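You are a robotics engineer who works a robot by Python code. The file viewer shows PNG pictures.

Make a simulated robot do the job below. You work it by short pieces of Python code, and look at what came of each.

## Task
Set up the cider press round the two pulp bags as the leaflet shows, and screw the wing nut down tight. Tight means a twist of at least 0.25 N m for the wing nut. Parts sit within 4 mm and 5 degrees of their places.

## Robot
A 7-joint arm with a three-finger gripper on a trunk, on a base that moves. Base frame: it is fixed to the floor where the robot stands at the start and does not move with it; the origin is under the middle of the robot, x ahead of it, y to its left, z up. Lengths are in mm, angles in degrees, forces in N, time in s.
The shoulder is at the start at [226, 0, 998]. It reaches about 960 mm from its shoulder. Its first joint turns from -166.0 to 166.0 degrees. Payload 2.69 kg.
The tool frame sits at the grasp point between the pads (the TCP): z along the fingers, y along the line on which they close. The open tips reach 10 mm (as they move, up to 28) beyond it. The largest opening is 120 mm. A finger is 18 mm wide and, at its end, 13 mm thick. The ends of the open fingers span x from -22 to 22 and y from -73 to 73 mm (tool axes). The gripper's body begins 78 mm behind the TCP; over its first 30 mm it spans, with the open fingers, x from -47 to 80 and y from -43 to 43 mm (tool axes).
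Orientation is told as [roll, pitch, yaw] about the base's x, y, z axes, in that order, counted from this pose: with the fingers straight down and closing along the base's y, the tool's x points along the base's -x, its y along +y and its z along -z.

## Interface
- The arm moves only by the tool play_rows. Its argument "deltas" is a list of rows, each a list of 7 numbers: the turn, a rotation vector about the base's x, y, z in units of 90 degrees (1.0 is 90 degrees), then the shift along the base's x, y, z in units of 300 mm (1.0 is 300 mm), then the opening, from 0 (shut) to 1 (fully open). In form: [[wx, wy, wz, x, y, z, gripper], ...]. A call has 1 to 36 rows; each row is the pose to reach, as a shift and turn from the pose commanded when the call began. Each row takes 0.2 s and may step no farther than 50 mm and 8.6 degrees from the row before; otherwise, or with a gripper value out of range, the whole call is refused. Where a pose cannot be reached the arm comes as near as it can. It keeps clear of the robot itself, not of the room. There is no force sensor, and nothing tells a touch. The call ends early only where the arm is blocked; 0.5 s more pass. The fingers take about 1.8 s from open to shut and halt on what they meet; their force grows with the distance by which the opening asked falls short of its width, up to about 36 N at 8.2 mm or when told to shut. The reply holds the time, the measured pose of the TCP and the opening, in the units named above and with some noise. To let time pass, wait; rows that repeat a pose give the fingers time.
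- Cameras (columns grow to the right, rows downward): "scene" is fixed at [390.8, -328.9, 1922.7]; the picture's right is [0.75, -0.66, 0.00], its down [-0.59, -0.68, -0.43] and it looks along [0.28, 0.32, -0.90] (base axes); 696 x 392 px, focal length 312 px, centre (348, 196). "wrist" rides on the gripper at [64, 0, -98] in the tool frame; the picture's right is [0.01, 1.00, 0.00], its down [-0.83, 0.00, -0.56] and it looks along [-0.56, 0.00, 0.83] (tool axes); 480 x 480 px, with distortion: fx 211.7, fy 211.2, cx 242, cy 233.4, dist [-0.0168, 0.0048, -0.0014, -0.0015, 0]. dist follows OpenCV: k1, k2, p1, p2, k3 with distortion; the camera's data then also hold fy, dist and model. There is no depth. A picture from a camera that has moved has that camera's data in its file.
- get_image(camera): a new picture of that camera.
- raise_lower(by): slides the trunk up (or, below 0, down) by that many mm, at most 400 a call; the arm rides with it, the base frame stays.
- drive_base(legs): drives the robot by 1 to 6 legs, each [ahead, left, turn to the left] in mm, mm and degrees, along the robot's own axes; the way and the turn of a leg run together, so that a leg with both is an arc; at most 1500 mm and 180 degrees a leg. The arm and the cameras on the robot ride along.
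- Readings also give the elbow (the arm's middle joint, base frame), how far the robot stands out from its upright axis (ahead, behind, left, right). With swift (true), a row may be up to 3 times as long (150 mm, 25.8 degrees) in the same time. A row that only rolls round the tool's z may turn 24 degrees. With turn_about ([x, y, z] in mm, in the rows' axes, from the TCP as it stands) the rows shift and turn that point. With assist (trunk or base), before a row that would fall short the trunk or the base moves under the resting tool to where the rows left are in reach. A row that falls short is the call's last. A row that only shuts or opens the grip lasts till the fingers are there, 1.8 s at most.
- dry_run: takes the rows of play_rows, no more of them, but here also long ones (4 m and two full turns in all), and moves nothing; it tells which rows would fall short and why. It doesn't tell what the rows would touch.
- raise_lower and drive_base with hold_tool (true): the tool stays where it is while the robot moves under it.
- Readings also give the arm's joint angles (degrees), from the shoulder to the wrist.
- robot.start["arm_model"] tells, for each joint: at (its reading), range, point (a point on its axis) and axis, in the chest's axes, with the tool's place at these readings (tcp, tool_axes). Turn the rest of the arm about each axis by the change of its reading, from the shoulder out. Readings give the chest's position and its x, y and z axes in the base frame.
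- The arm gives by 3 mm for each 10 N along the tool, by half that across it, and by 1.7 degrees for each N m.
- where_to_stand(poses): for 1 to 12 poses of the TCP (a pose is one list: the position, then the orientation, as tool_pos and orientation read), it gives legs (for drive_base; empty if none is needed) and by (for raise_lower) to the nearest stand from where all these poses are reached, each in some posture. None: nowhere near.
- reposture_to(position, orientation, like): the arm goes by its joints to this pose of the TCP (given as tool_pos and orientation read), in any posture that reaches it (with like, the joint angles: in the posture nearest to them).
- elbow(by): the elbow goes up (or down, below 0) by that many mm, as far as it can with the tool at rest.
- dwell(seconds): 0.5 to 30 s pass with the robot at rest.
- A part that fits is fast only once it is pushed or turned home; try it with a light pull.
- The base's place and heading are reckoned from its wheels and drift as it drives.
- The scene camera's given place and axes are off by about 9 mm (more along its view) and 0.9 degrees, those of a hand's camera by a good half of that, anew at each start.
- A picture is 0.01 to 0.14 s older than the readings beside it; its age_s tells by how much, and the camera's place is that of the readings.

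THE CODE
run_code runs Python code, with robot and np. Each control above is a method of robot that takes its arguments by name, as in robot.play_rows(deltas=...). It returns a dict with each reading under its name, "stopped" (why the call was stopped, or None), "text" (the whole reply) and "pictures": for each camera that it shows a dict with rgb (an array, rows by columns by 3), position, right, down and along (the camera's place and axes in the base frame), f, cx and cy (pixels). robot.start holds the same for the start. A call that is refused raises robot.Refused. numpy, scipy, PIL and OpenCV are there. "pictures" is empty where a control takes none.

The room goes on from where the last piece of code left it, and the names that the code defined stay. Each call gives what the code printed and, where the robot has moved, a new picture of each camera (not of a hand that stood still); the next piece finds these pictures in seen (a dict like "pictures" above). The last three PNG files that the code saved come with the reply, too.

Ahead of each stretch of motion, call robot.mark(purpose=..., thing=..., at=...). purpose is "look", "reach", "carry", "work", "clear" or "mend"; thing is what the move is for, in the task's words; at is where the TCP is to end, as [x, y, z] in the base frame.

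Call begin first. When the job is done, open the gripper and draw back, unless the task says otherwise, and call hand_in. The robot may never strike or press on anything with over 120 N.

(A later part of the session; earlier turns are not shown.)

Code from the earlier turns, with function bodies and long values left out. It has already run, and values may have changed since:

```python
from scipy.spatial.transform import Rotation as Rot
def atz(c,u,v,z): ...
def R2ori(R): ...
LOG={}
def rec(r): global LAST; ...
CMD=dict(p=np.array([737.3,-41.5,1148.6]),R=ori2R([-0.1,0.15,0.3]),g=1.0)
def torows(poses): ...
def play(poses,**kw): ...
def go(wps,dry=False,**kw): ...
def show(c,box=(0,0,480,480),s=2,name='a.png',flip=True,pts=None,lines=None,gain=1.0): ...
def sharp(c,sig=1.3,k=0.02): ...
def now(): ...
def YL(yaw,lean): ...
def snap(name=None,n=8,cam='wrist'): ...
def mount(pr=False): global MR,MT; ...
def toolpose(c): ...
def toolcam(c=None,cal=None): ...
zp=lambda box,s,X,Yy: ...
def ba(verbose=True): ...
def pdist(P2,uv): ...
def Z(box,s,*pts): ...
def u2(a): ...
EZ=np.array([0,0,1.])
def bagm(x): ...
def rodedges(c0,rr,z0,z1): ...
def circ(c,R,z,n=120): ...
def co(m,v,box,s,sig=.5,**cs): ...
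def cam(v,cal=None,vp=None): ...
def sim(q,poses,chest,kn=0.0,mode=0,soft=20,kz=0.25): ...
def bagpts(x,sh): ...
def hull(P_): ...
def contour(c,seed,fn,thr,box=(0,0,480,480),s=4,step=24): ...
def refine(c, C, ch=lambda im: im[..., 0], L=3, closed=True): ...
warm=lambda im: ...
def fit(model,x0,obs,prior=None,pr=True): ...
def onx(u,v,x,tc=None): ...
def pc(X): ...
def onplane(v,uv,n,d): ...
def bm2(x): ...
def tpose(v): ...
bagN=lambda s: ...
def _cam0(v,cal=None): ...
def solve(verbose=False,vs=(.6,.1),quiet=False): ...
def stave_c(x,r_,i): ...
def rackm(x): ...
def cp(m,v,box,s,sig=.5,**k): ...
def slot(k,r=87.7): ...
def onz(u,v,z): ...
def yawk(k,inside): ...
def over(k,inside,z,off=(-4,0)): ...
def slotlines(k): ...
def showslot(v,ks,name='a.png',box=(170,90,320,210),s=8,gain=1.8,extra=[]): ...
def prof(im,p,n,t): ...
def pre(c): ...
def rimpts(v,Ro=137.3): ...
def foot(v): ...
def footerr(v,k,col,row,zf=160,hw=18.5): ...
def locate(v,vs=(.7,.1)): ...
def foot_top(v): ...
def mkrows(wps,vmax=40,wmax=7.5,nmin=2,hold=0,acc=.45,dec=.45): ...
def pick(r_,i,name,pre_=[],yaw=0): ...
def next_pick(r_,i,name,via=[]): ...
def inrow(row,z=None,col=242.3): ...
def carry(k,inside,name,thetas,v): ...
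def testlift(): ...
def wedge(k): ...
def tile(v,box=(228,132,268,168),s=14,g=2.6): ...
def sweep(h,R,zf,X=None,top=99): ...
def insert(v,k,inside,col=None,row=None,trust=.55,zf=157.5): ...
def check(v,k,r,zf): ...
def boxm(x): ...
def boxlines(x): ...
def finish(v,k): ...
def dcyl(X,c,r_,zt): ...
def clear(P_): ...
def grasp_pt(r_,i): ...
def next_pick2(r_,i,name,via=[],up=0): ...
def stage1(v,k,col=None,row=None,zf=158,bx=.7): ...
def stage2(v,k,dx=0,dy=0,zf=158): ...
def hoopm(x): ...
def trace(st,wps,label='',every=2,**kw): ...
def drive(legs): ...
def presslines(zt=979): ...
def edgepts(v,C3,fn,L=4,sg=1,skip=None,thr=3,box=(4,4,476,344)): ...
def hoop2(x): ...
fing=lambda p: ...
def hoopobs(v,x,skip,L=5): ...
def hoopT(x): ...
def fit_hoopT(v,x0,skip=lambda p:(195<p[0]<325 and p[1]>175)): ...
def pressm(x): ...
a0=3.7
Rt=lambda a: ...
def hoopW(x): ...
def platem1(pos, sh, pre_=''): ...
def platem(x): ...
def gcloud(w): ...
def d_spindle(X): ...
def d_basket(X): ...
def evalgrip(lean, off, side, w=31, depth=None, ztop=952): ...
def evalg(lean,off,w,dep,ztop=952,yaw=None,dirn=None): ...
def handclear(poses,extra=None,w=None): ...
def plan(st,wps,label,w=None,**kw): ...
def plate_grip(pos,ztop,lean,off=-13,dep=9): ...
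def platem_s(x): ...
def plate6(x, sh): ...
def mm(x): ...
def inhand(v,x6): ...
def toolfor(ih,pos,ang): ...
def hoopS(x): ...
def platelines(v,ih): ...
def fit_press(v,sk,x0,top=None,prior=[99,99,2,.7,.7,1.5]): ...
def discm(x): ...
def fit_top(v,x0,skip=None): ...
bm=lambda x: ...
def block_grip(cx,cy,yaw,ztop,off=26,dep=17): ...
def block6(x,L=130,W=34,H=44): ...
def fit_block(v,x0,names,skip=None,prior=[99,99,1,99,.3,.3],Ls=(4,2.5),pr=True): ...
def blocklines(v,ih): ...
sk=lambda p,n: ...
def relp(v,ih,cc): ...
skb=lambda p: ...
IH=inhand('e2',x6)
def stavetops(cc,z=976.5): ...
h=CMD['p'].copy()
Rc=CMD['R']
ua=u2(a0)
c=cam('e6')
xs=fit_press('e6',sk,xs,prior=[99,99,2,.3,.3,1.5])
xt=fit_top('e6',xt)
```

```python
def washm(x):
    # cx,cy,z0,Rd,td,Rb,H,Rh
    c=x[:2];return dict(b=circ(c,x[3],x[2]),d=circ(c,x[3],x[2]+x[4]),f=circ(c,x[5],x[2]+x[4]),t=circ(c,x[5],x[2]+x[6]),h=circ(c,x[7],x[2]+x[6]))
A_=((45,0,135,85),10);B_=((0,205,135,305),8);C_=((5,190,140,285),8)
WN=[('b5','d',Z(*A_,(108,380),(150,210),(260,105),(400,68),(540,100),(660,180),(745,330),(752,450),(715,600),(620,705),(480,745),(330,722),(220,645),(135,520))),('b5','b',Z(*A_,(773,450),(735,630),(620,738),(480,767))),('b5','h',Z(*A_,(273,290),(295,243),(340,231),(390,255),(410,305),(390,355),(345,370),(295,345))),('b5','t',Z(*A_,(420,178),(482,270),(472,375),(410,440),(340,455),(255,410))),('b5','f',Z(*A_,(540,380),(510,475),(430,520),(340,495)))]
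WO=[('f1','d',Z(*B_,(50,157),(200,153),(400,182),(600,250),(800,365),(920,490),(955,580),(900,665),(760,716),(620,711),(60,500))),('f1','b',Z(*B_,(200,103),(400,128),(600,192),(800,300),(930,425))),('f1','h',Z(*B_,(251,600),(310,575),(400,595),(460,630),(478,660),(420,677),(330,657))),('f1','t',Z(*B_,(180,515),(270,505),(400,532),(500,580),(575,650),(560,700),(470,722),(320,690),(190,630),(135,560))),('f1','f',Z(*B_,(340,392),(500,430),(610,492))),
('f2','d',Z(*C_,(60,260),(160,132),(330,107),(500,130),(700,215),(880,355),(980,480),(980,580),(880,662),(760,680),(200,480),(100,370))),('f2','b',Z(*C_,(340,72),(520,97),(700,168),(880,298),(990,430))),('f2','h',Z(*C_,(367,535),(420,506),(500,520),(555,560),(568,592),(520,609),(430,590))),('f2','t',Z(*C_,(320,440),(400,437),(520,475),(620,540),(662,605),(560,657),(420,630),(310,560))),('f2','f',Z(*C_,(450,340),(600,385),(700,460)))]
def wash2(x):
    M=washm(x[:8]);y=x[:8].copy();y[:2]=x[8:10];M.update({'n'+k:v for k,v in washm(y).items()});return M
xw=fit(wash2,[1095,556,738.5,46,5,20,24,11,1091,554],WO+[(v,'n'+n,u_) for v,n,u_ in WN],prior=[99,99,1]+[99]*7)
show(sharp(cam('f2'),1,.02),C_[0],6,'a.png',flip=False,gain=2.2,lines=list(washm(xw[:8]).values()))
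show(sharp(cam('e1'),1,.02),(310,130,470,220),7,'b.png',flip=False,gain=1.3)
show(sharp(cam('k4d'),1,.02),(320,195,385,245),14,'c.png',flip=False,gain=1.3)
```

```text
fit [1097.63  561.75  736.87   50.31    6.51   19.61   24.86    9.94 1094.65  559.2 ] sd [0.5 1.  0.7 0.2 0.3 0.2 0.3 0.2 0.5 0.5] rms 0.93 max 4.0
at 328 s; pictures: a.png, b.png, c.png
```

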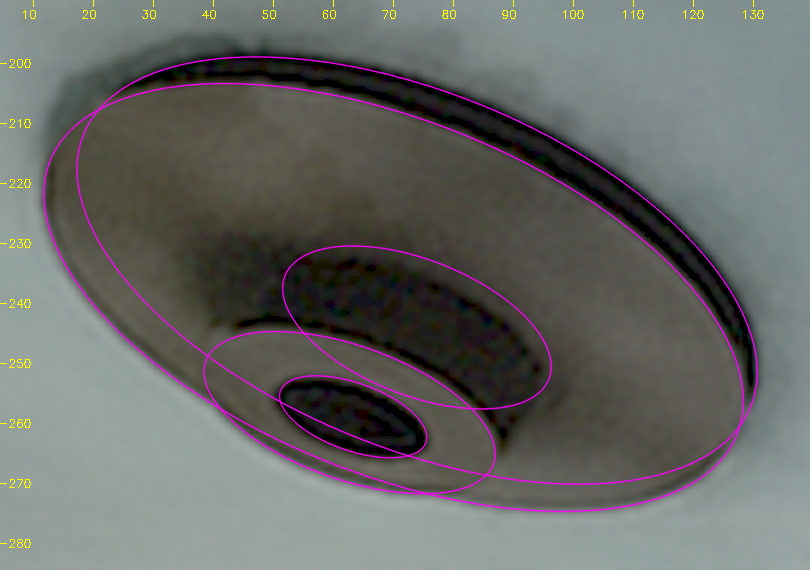

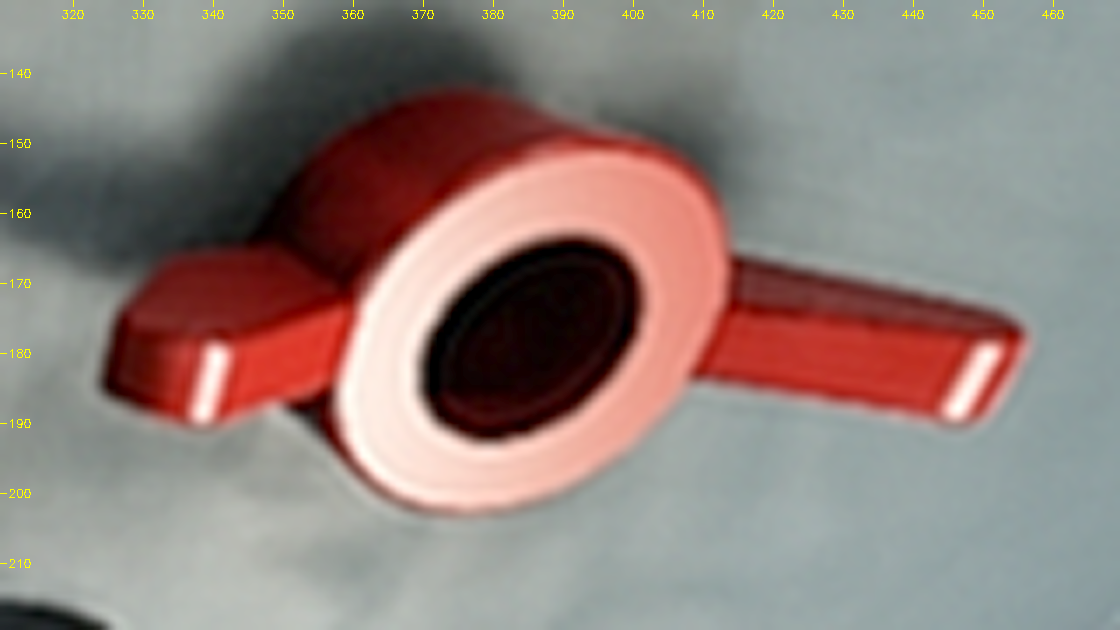

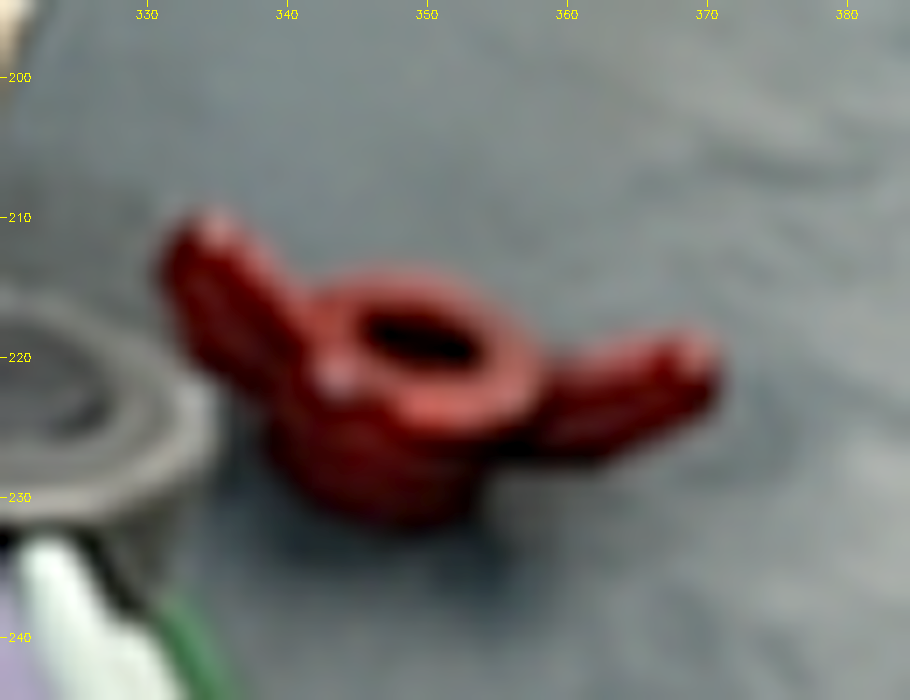

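```python
p0=CMD['p'].copy();Rc=CMD['R']
robot.mark(purpose='clear',thing='block',at=(p0+[0,25,42]).round().tolist())
play([(p0,Rc,.33)])
r=go([(p0+[0,2,26],Rc,.335),(p0+[-3,28,44],Rc,.40)],vmax=24)
snap('e7',10);c=cam('e7')
robot.mark(purpose='reach',thing='pressure plate',at=[1095,559,775])
r=drive([[130,250,0]])
snap('dv2',10)
xs=fit_press('e7',lambda p,n:(p[1]>178 and 150<p[0]<345),xs,prior=[99,99,2,.3,.3,1.5]);xt=fit_top('e7',xt)
show(sharp(c,1,.02),(30,0,380,320),3,'a.png',flip=False,gain=1.2,lines=[discm(xt)['d']]+[v for s_ in(-1,1) for k,v in block6(np.r_[xt[:2]+s_*31*u2(a0)[:2],955.5,a0+90,0,0]).items() if v.ndim==2 and k[0]=='t'])
```

```text
t 328.6 pos [786.4, 280.3, 1007.8] ori [0.1, -0.4, 94.1] w 39.2 q [-78.7, 106.2, 73.5, 90.7, 73.1, 105.9, 70.0] elb [447.0, 342.5, 1138.1] chestz 1025.6 stop None
  cmd [ 785.6  279.1 1010.4] [ 0.3 -0.2 94.1] err [ 0.8  1.2 -2.6]
t 330.5 pos [783.4, 308.5, 1050.8] ori [0.6, -0.4, 94.0] w 47.7 q [-78.0, 109.4, 71.9, 82.7, 72.2, 110.1, 75.8] elb [451.3, 334.0, 1155.7] chestz 1025.6 stop None
  cmd [ 782.6  307.1 1054.4] [ 0.3 -0.2 94.1] err [ 0.8  1.4 -3.6]
t 333.1 pos [911.5, 566.3, 1050.9] ori [0.6, -0.4, 94.1] w 47.7 q [-78.0, 109.4, 71.8, 82.8, 72.2, 110.2, 75.7] elb [578.2, 593.8, 1156.2] chestz 1026.8 stop None
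[126.    9.8   0.5] [252.2 266.9   0.8] cmd [ 907.2  567.7 1054.4] err [ 4.3 -1.4 -3.5] [378.9, 267.8, 1026.8]
fit [ 820.98  257.16  980.1   102.07   84.25 1054.  ] sd [0.1 0.1 0.4 0.2 0.2 1.5] rms 0.59 max 2.1
[53, 58]
fit [ 819.94  255.72 1054.01    7.55] sd [0.3 0.2 1.  0.1] rms 0.12 max 0.3
at 333 s; pictures: scene, wrist, a.png
```

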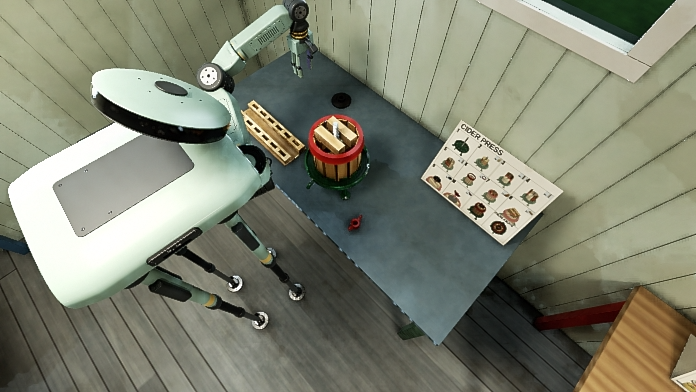

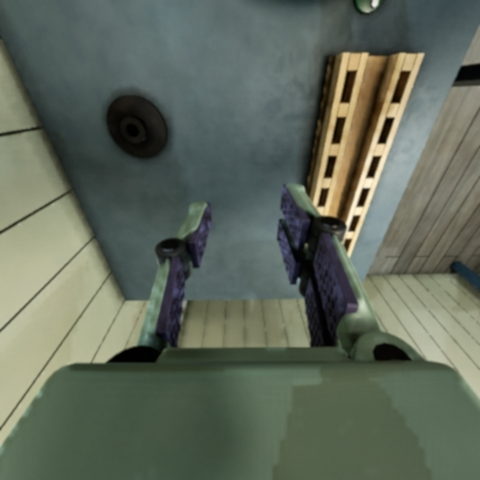

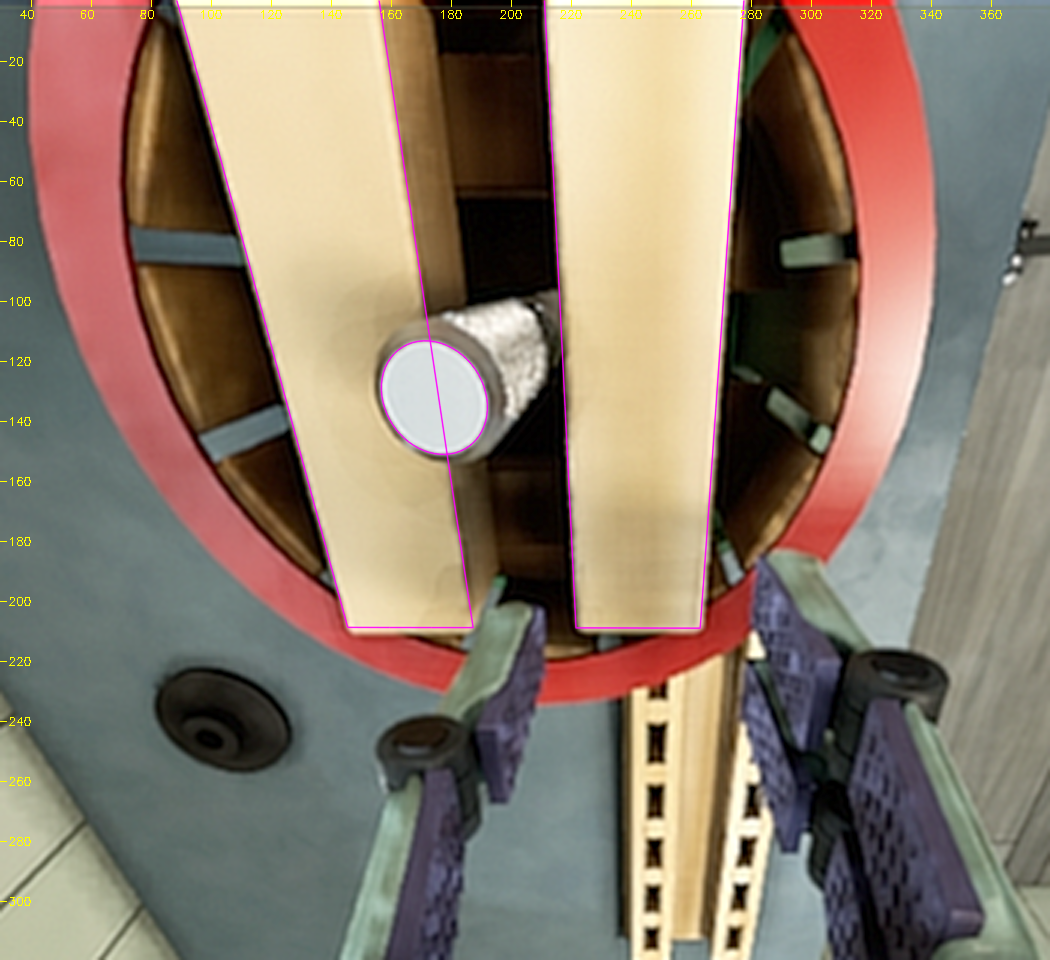

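```python
def resync(v0,v1):
    p0_,R0_=tpose(v0);p1_,R1_=tpose(v1);dR=R1_@R0_.T;yaw=Rot.from_matrix(dR).as_rotvec()[2]
    Rz=Rot.from_rotvec([0,0,yaw]).as_matrix();CMD['R']=Rz@LOG[v0]['cR'];d=p1_-p0_;d[2]=0;CMD['p']=LOG[v0]['cp']+d
    print('resync',CMD['p'].round(1),R2ori(CMD['R']).round(2),np.degrees(yaw).round(2))
resync('e7','dv2')
WS=np.array([50.3,7,19.8,24.8,10.5])
def wash(x): return washm([x[0],x[1],x[2],*WS])
def fit_wash(v,x0,names=('d','h'),skip=None,prior=[99,99,1],Ls=(5,3,2)):
    x=np.array(x0,float)
    for L in Ls:
        M=wash(x);O=[(v,n,edgepts(v,M[n][::3],lambda V:V.sum(1)/3,L,0,skip,2)) for n in names]
        x=fit(wash,x,O,prior=prior,pr=L==Ls[-1])
    return x
print(atz(cam('dv2'),133,131,762))
xq=atz(cam('dv2'),133,131,762);xq[2]=737.5
xq=fit_wash('dv2',xq,prior=[99,99,.3])
show(sharp(cam('dv2'),1,.02),(95,85,180,170),9,'a.png',flip=False,gain=2,lines=list(wash(xq).values()))
print(LAST['chest position'])
```

```text
resync [ 909.5  565.2 1054.4] [ 0.28 -0.23 94.18] 0.12
[1093.14131962  564.83566145  762.        ]
fit [1093.45  563.27  738.03] sd [0.2 0.2 0.3] rms 0.52 max 1.5
[378.9, 267.8, 1026.8]
at 333 s; pictures: a.png
```

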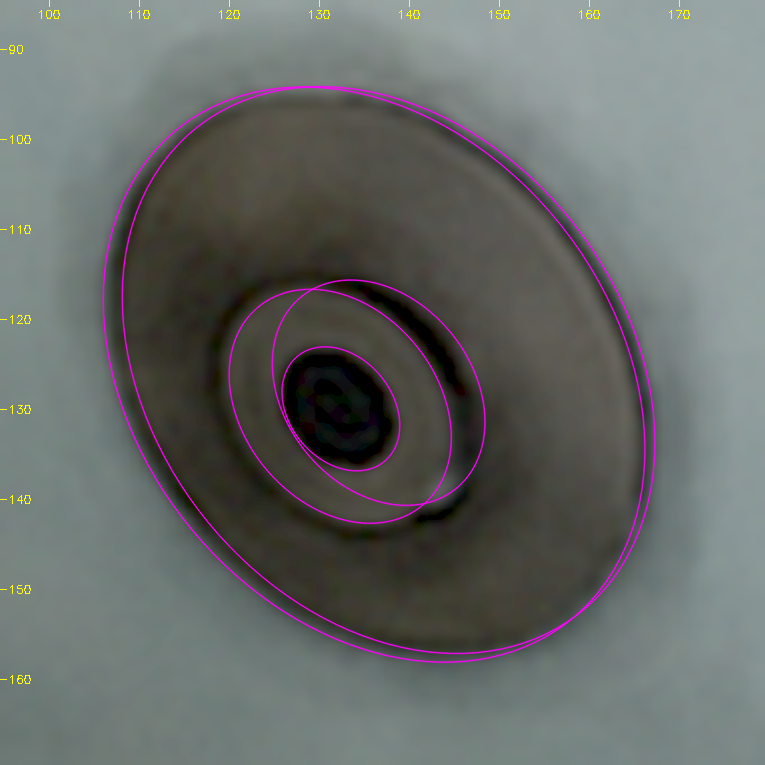

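```python
Rw=YL(94,0);gw=np.r_[xq[:2],762.5-14+27];bb=np.array([1,2,-2.5])
Ww=[(np.array([1050,563,930.]),Rw,.5),(gw-bb+[-2,0,58],Rw,.55)]
st=plan(now(),Ww,'to washer');plan(st,[(gw-bb,)],'down')
d=robot.dry_run(deltas=torows(mkrows(Ww+[(gw-bb,)])))['text'];print(d);assert 'every row' in d
r=go(Ww)
snap('wa0',10);print((tpose('wa0')[0]-CMD['p']).round(1))
xq=fit_wash('wa0',xq,skip=lambda p:p[1]>183 and not(215<p[0]<275),prior=[99,99,.7])
W_=((170,100,330,260),6)
show(sharp(cam('wa0'),1,.02),W_[0],6,'a.png',flip=False,gain=2,lines=list(wash(xq).values()))
show(sharp(cam('wa0'),1,.02),W_[0],6,'b.png',flip=False,gain=2)
```

```text
to washer 9 rows q [-51.  95.  92.  51.  85.  92.  86.] elb [ 731.  526. 1057.] minclear 117 minelbz 1057 short 0.0 margin [86. 13. 55. 49. 79.  7. 86.]
    hand: spindle, basket, lowest z [238.3 184.3 807. ]
down 3 rows q [-51.  91.  94.  51.  87.  87.  86.] elb [ 733.  525. 1028.] minclear 98 minelbz 1028 short 0.0 margin [113.  30.  53.  49.  77.  24.  86.]
    hand: spindle, basket, lowest z [314.3 217.1 749. ]
every row is in reach
t 336.2 pos [1091.4, 561.8, 833.9] ori [0.3, -0.1, 94.1] w 65.7 q [-50.1, 93.7, 89.4, 50.8, 87.5, 93.0, 85.9] elb [734.5, 527.0, 1050.4] chestz 1026.7 stop None
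  cmd [1090.5  561.3  836. ] [ 0.  0. 94.] err [ 0.9  0.5 -2.1]
[ 0.6  2.6 -2.8]
fit [1092.29  562.74  740.09] sd [0.1 0.2 0.4] rms 0.49 max 1.9
at 336 s; pictures: scene, wrist, a.png, b.png
```

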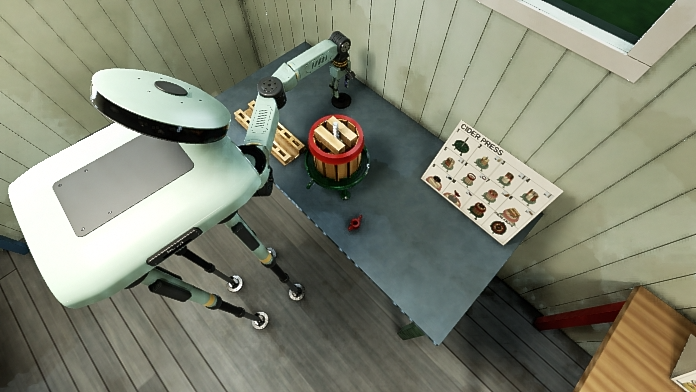

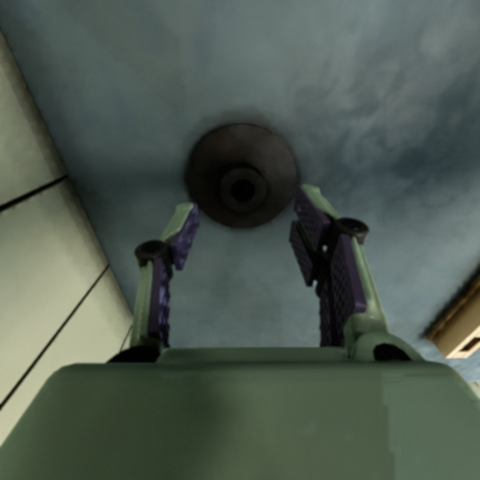

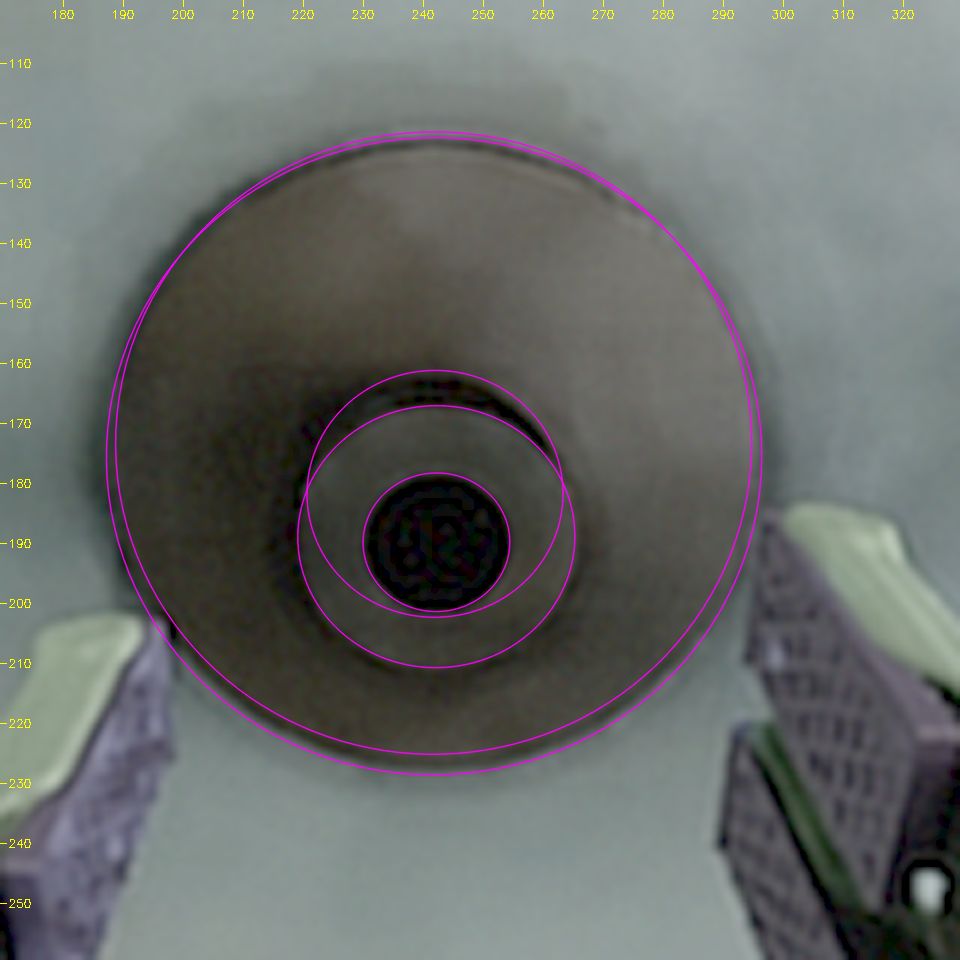

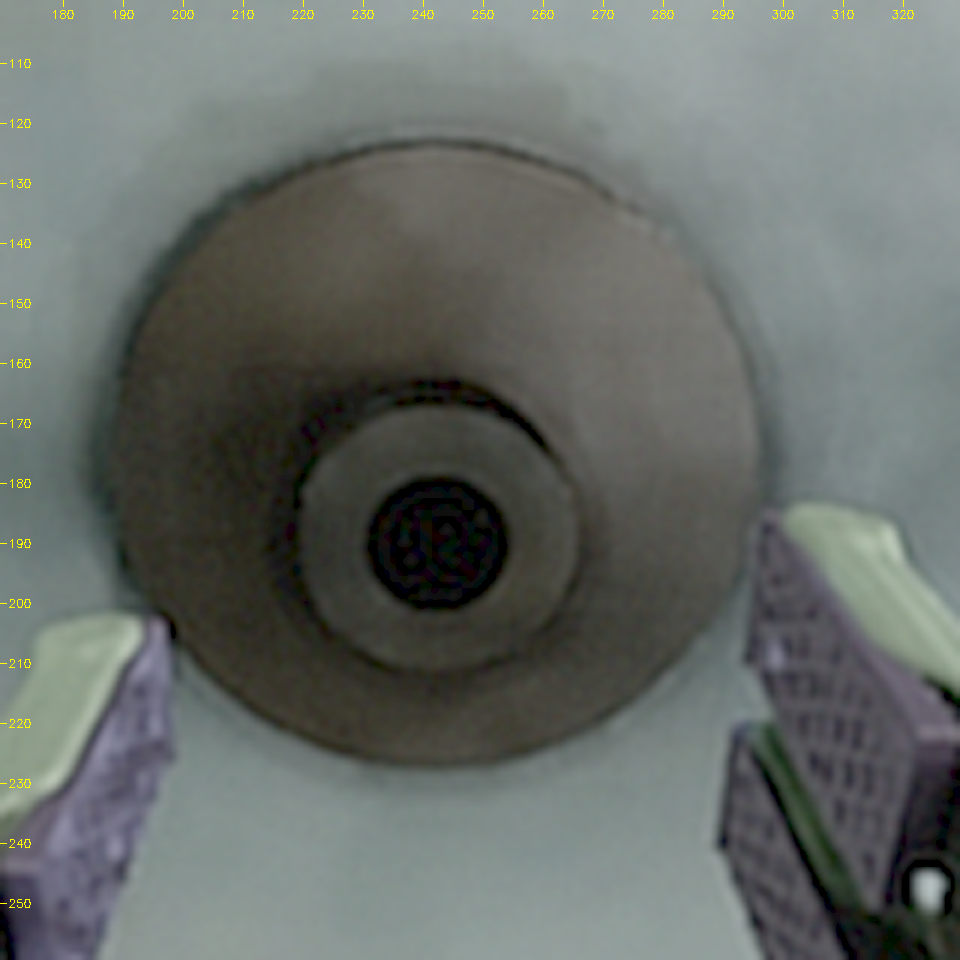

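```python
gw=np.array([1092.5,563.2,776.5]);bb=np.array([.7,1.8,-2.4]);gc=gw-bb
r=play(mkrows([(gc+[0,0,22],Rw,.50),(gc,Rw,.46)],vmax=24)+[(gc,Rw,0.0)])
snap('wa1',8);print((tpose('wa1')[0]-CMD['p']).round(1),r['width']);assert 37<r['width']<45
robot.mark(purpose='carry',thing='pressure plate',at=[820,258,1038])
r=go([(gc+[0,0,20],)],vmax=10)
snap('wa2',12);print((tpose('wa2')[0]-CMD['p']).round(1),r['width'])
W_=((160,120,340,300),5.5)
show(sharp(cam('wa2'),1,.02),W_[0],5.5,'a.png',flip=False,gain=2,lines=list(wash(np.r_[1092.5,563,759]).values()))
show(sharp(cam('wa2'),1,.02),W_[0],5.5,'b.png',flip=False,gain=2)
```

```text
t 338.7 pos [1092.0, 561.1, 778.9] ori [0.1, -0.2, 93.9] w 38.9 q [-50.1, 89.6, 91.6, 51.0, 89.5, 88.6, 85.9] elb [734.0, 527.9, 1024.8] chestz 1026.8 stop None
  cmd [1091.8  561.4  778.9] [ 0.  0. 94.] err [ 0.2 -0.3  0. ]
[0.8 1.3 0.7] 38.9
t 339.9 pos [1093.1, 563.4, 796.3] ori [0.2, -0.1, 93.7] w 38.9 q [-50.1, 91.0, 91.0, 51.0, 88.8, 90.0, 86.2] elb [736.6, 524.0, 1032.9] chestz 1026.6 stop None
  cmd [1091.8  561.4  798.9] [ 0.  0. 94.] err [ 1.3  2.  -2.6]
[ 1.7  1.6 -3.2] 38.9
at 340 s; pictures: scene, wrist, a.png, b.png
```

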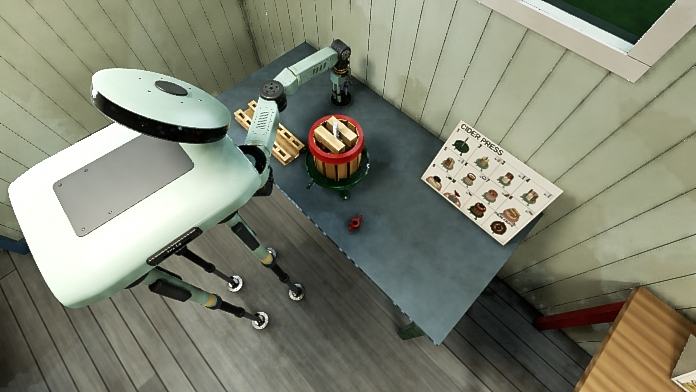

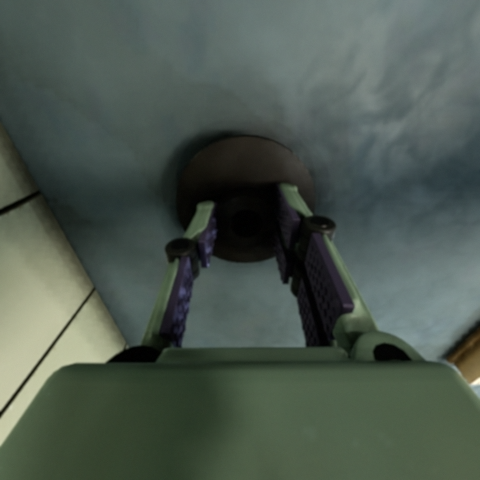

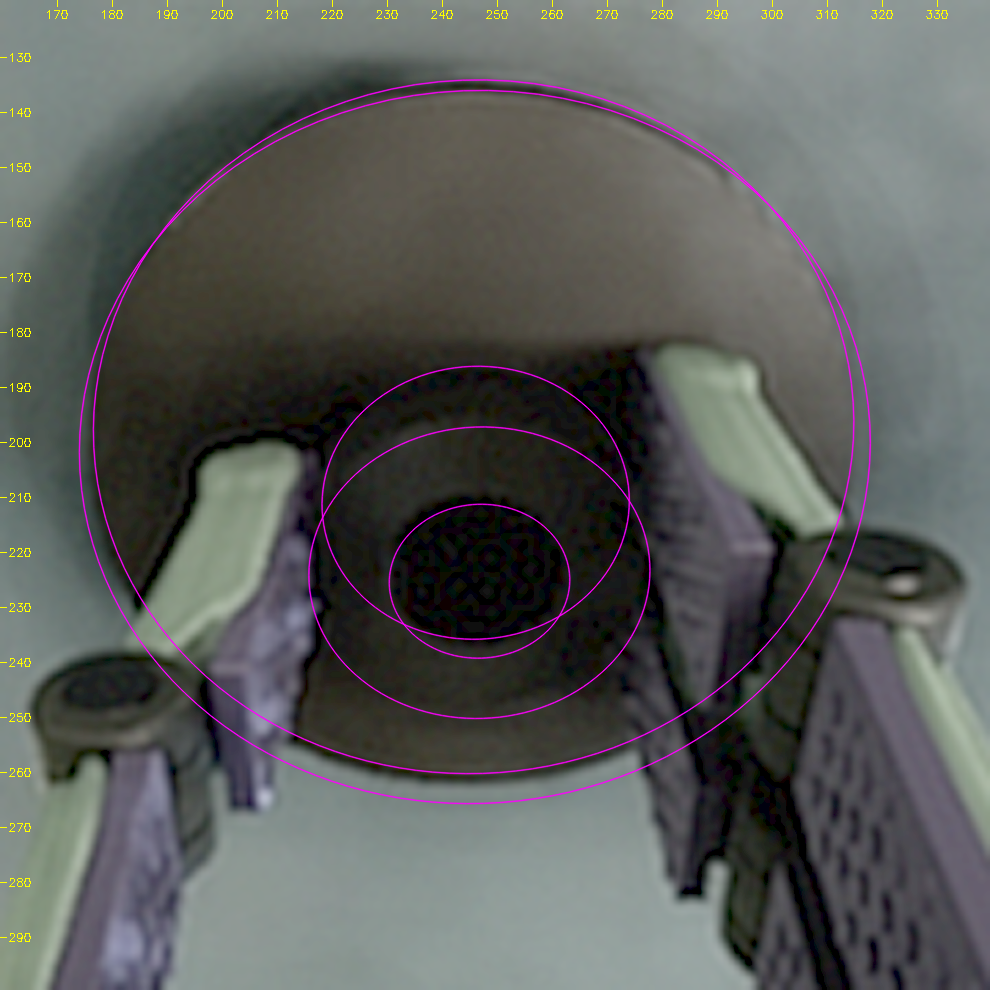

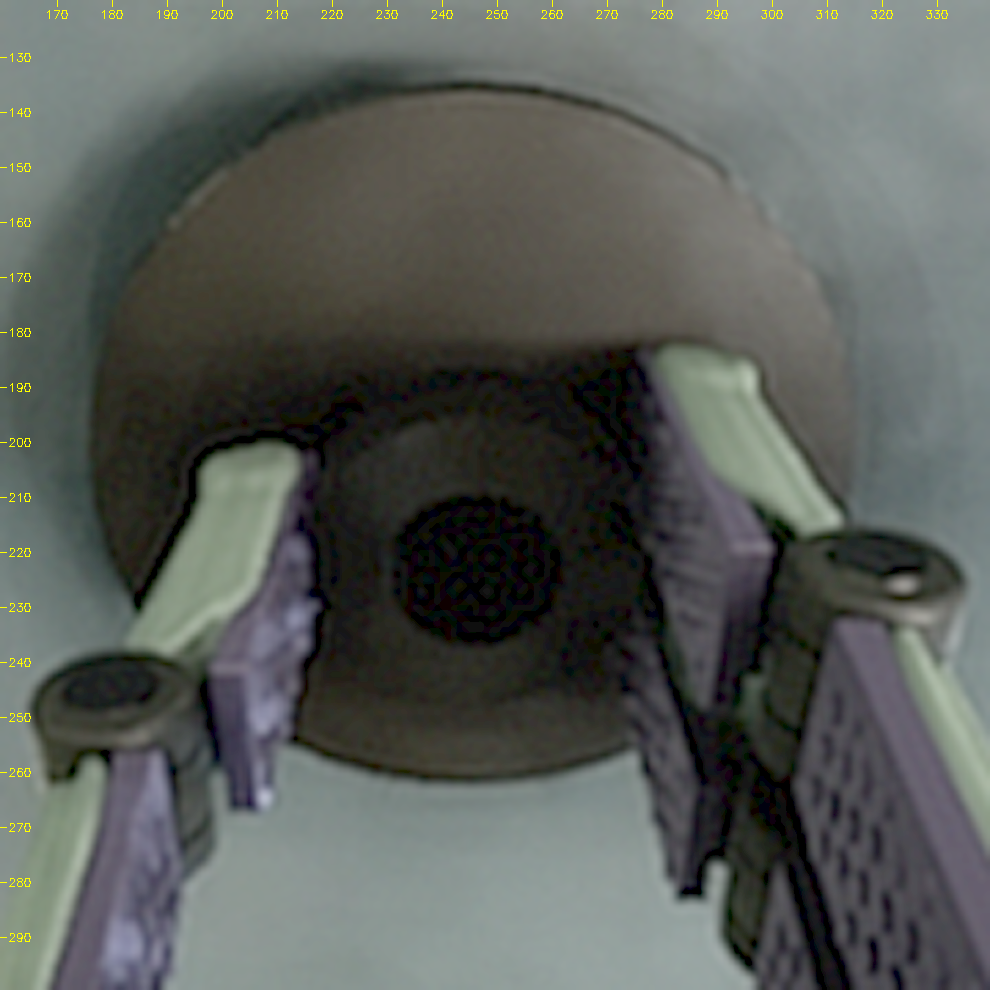

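```python
W0=((170,100,330,260),6)
def washj(x):
    # x: wa0 centre, z0 ; wa2 centre, z ; Rd,td,Rb,H,Rh
    A=washm([*x[:3],*x[6:]]);B=washm([*x[3:6],*x[6:]]);return {**{'a'+k:v for k,v in A.items()},**B}
def wedges(v,M,pre_='',skip=None,L=3):
    g=lambda V:np.sqrt(np.clip(V.sum(1)/3,0,None))*10
    return [(v,pre_+'d',edgepts(v,M[pre_+'d'][::2],g,L,0,skip,2.5)),(v,pre_+'h',edgepts(v,M[pre_+'h'][::4],g,L,0,None,2))]
xj=np.r_[1092.4,562.9,739.5,1092.6,563,756,50,7,20,24.8,10]
sk0=lambda p:(p[1]>183 and p[0]>285) or (p[1]>198 and p[0]<205)
sk2=lambda p:(p[1]>208 and p[0]>272) or (p[1]>226 and p[0]<218)
for L in(4,2.5,2):
    M=washj(xj);O=wedges('wa0',M,'a',sk0,L)+wedges('wa2',M,'',sk2,L)
    xj=fit(washj,xj,O,prior=[99,99,1,99,99,99,.3,.5,1,1,1])
M=washj(xj);show(sharp(cam('wa2'),1,.02),W_[0],5.5,'a.png',flip=False,gain=2.2,lines=[M[k] for k in 'dth'])
p,R=tpose('wa2');print('bottom centre in tool',(R.T@(np.r_[xj[3:6]]-p)).round(2),R2ori(R).round(2))
```

```text
fit [1092.63  562.15  740.09 1092.86  562.97  754.6    50.15    6.85   20.     26.7    10.13] sd [0.1 0.3 0.9 0.1 0.3 0.7 0.2 0.5 1.  0.5 0.1] rms 0.9 max 3.6
fit [1092.59  562.19  740.04 1092.8   563.01  754.47   50.13    6.85   20.     26.65   10.15] sd [0.1 0.3 0.8 0.1 0.3 0.6 0.2 0.4 1.  0.5 0.1] rms 0.7 max 2.3
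fit [1092.46  562.19  739.96 1092.76  562.94  754.62   50.11    6.82   20.     26.67   10.1 ] sd [0.1 0.3 0.8 0.1 0.3 0.7 0.2 0.4 1.  0.5 0.1] rms 0.58 max 1.9
bottom centre in tool [ 0.03  0.59 41.11] [ 0.26 -0.01 93.73]
at 340 s; pictures: a.png
```

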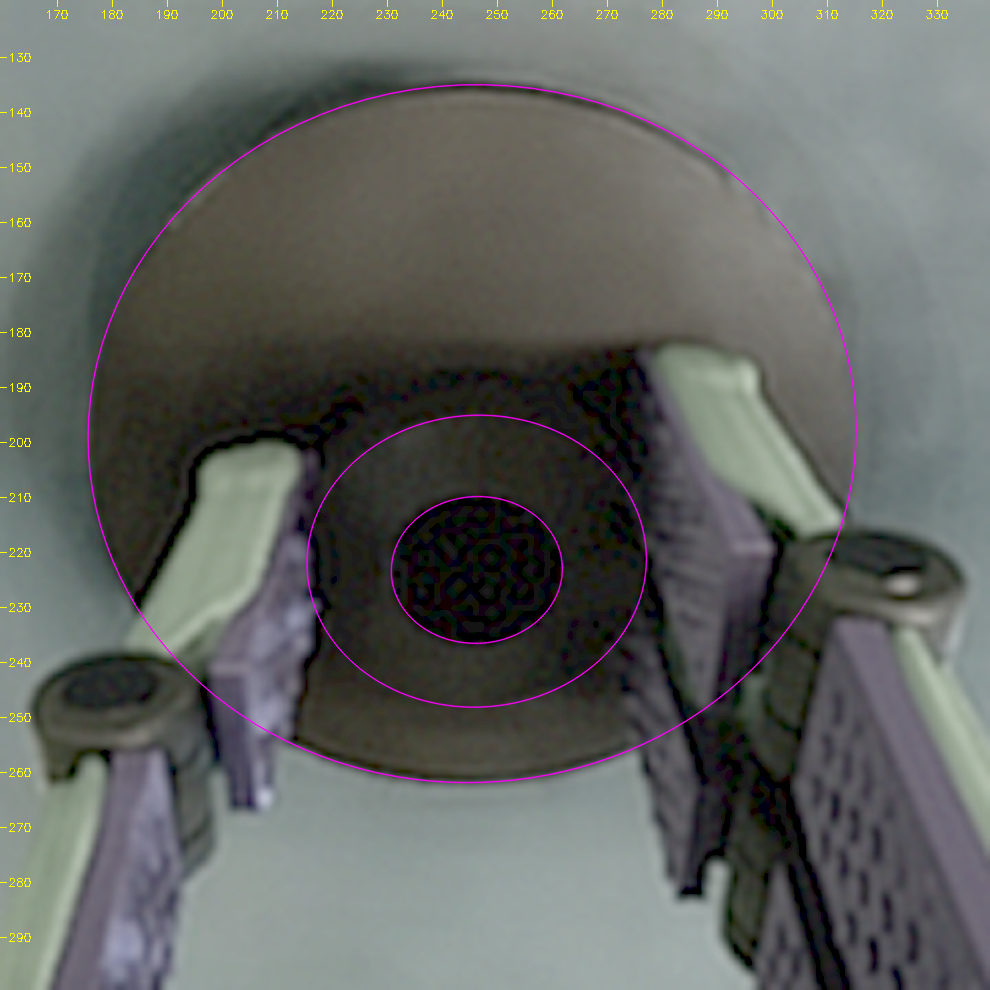

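```python
IHw=np.array([0.03,0.6,41.1])
c0=np.array([819.5,258.0,0]);Rw=YL(94,0);BIAS=np.array([0.5,1.8,-2.4])
pre1=c0+62*u2(94)+1103*EZ-BIAS
Wb=[(gc+[-4,-3,85],),(np.array([960,470,1040.]),),(pre1+[22,50,-3],),(pre1,)]
kw=dict(vmax=32,acc=.25,dec=.3)
plan(now(),Wb,'carry',w=39,**kw);ps=mkrows(Wb,**kw)
WD=circ([0,0],50,41,36);print([round(d_basket(p_+BIAS+WD@R_.T-[0,0,20]).min()) for p_,R_,_ in ps])
d=robot.dry_run(deltas=torows(ps))['text'];print(d);assert 'every row' in d
r=play(ps);print(r['width'])
snap('wa3',12);c=cam('wa3');print((tpose('wa3')[0]-CMD['p']).round(1),R2ori(tpose('wa3')[1]).round(2))
Mh=hoopS([c0[0]+1,c0[1]+1.5,980,102,84.3,1054])
show(sharp(c,1,.02),(100,0,390,290),3.5,'a.png',flip=False,gain=1.3,lines=[Mh['i'],Mh['o'],circ(c0,7.5,1054)])
```

```text
carry 20 rows q [-76. 117.  55. 112.  50. 108.  35.] elb [ 584.  564. 1210.] minclear 112 minelbz 1036 short 0.0 margin [85.  6. 56. 35. 76.  7. 86.]
    hand: spindle, basket, lowest z [ 40.3  81.1 774.9]
[252, 252, 250, 246, 236, 220, 201, 180, 157, 133, 109, 84, 62, 46, 45, 53, 58, 60, 60, 60]
every row is in reach
t 344.2 pos [815.5, 316.8, 1101.6] ori [0.3, -0.2, 93.7] w 38.9 q [-74.3, 116.5, 55.1, 112.0, 50.4, 108.2, 34.3] elb [588.3, 564.8, 1208.2] chestz 1026.5 stop None
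  cmd [ 814.7  318.  1105.4] [ 0.  0. 94.] err [ 0.8 -1.2 -3.8]
38.9
[ 0.7  1.2 -3.8] [ 0.27 -0.16 93.83]
at 344 s; pictures: scene, wrist, a.png
```

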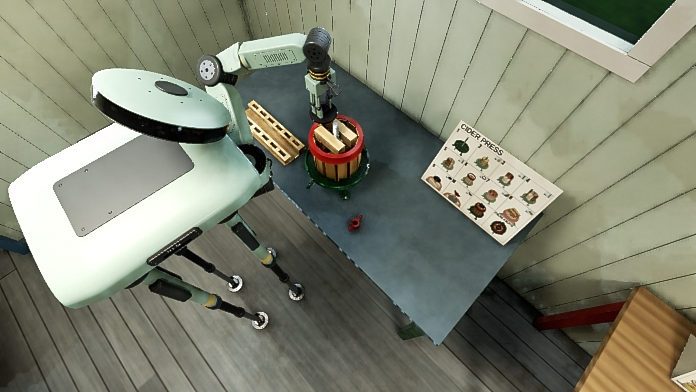

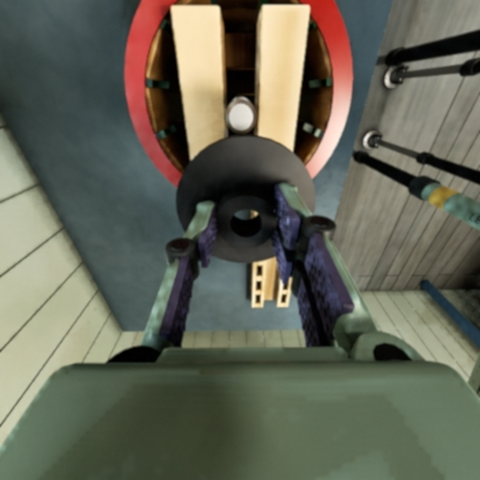

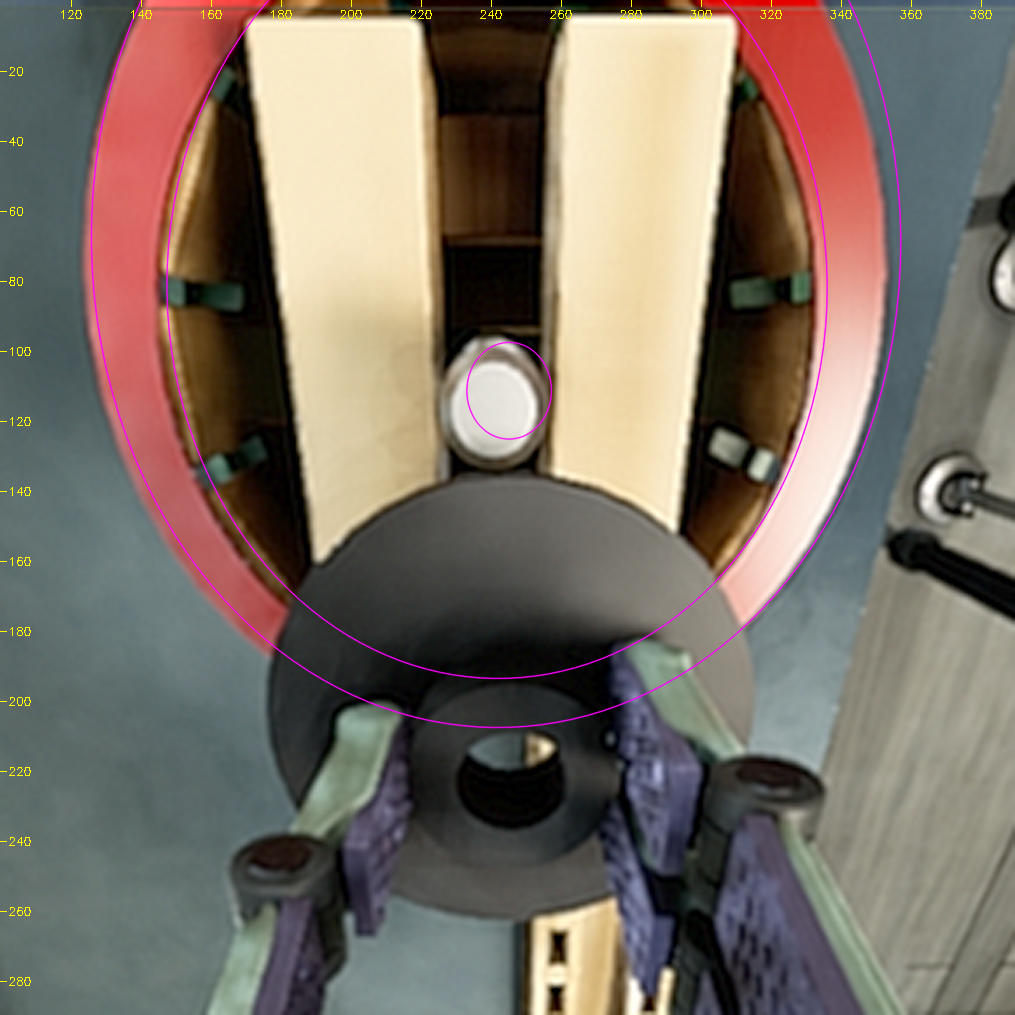

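```python
e_=atz(c,240.6,116.5,1054);xt=fit_top('wa3',[e_[0],e_[1],1054,7.55])
xs=fit_press('wa3',lambda p,n:(p[1]>150 and 170<p[0]<318) or (p[1]<22 and 165<p[0]<315),[xt[0]+1,xt[1]+1.5,980,102,84.3,1054],prior=[99,99,2,.3,.3,1.5])
H_=((215,190,280,255),13)
tc=toolcam('wa3')
show(sharp(tc,1,.02),H_[0],13,'a.png',flip=False,gain=1.8,lines=[circ([0,.6],10.1,14.5),circ([0,.6],10.1,41.1),circ([0,.6],20,14.5)])
show(sharp(c,1,.02),(215,85,270,145),13,'b.png',flip=False,lines=[discm(xt)['d'],circ(xt[:2],9.8,1050)])
p,R=tpose('wa3');print('spindle top in tool',(R.T@(xt[:3]-p)).round(2))
```

```text
fit [ 821.98  261.2  1054.02    7.59] sd [0.1 0.1 1.  0.1] rms 0.1 max 0.2
fit [ 822.83  262.79  979.82  101.92   84.38 1054.  ] sd [0.1 0.1 0.5 0.2 0.2 1.5] rms 0.49 max 2.0
[55, 50]
spindle top in tool [58.51 -2.92 47.4 ]
at 344 s; pictures: a.png, b.png
```

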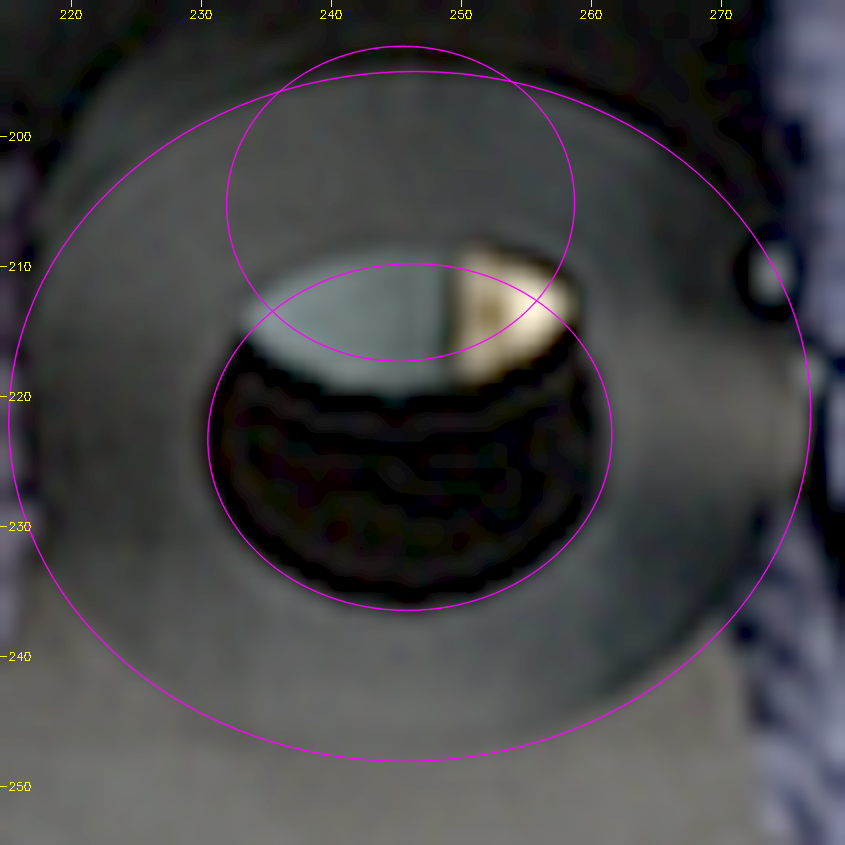

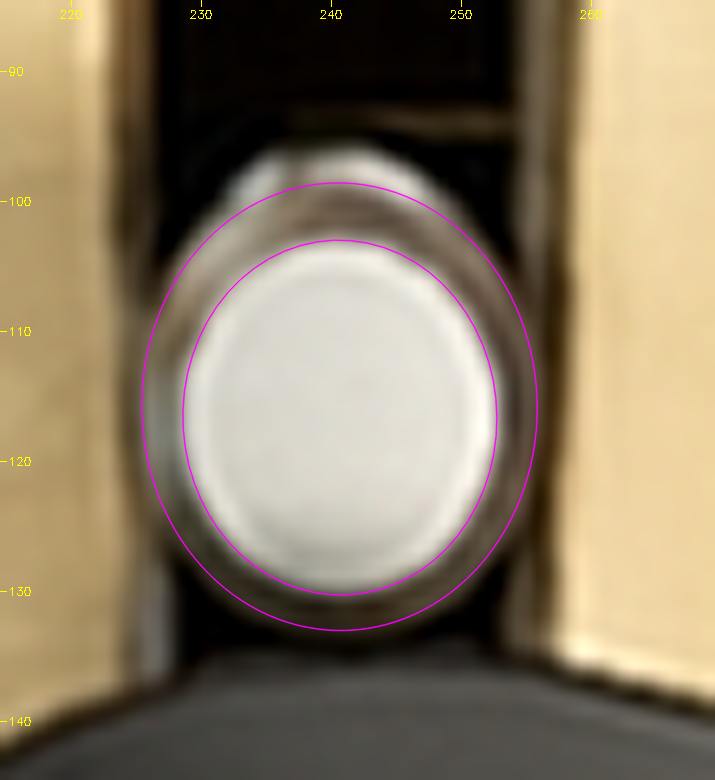

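```python
IHw=np.array([0.4,0.6,39.5]);HO_S=xs[:2]-xt[:2]
d=xt[:3]-(p+R@IHw);d[2]=0;print(d)
r=go([(CMD['p']+d,)],vmax=20,dec=.3)
snap('wa4',12);c=cam('wa4');p,R=tpose('wa4');print((p-CMD['p']).round(1),R2ori(R).round(2))
skw=lambda p,n:(p[1]>150 and 168<p[0]<335) or (165<p[0]<315 and p[1]<75)
xs4=fit_press('wa4',skw,xs,prior=[99,99,.7,.15,.15,1.5])
print('hole minus spindle',((p+R@IHw)[:2]-(xs4[:2]-HO_S)).round(2),'by readings',((p+R@IHw)[:2]-xt[:2]).round(2))
Mh=hoopS(xs4)
show(sharp(c,1,.02),(110,30,380,290),3.5,'a.png',flip=False,gain=1.3,lines=[Mh['i'],Mh['o']])
show(sharp(c,1,.02),H_[0],13,'b.png',flip=False,gain=1.5,lines=[circ(xs4[:2]-HO_S,7.6,1054),circ(xs4[:2]-HO_S,9.8,1050)])
```

```text
[  7.35901131 -57.73054693   0.        ]
t 346.0 pos [823.2, 260.8, 1103.1] ori [0.3, -0.1, 93.7] w 38.9 q [-65.0, 117.7, 56.2, 111.2, 50.0, 107.1, 26.1] elb [635.2, 540.7, 1211.1] chestz 1027.1 stop None
  cmd [ 822.   260.3 1105.4] [ 0.  0. 94.] err [ 1.2  0.5 -2.3]
[ 2.5  2.3 -2.3] [ 0.38 -0.14 93.81]
fit [ 823.17  263.42  980.21  101.7    84.82 1054.  ] sd [0.1 0.1 0.3 0.1 0.1 1.5] rms 0.62 max 1.6
[50, 56]
hole minus spindle [1.34 0.45] by readings [1.69 1.08]
at 346 s; pictures: scene, wrist, a.png, b.png
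```

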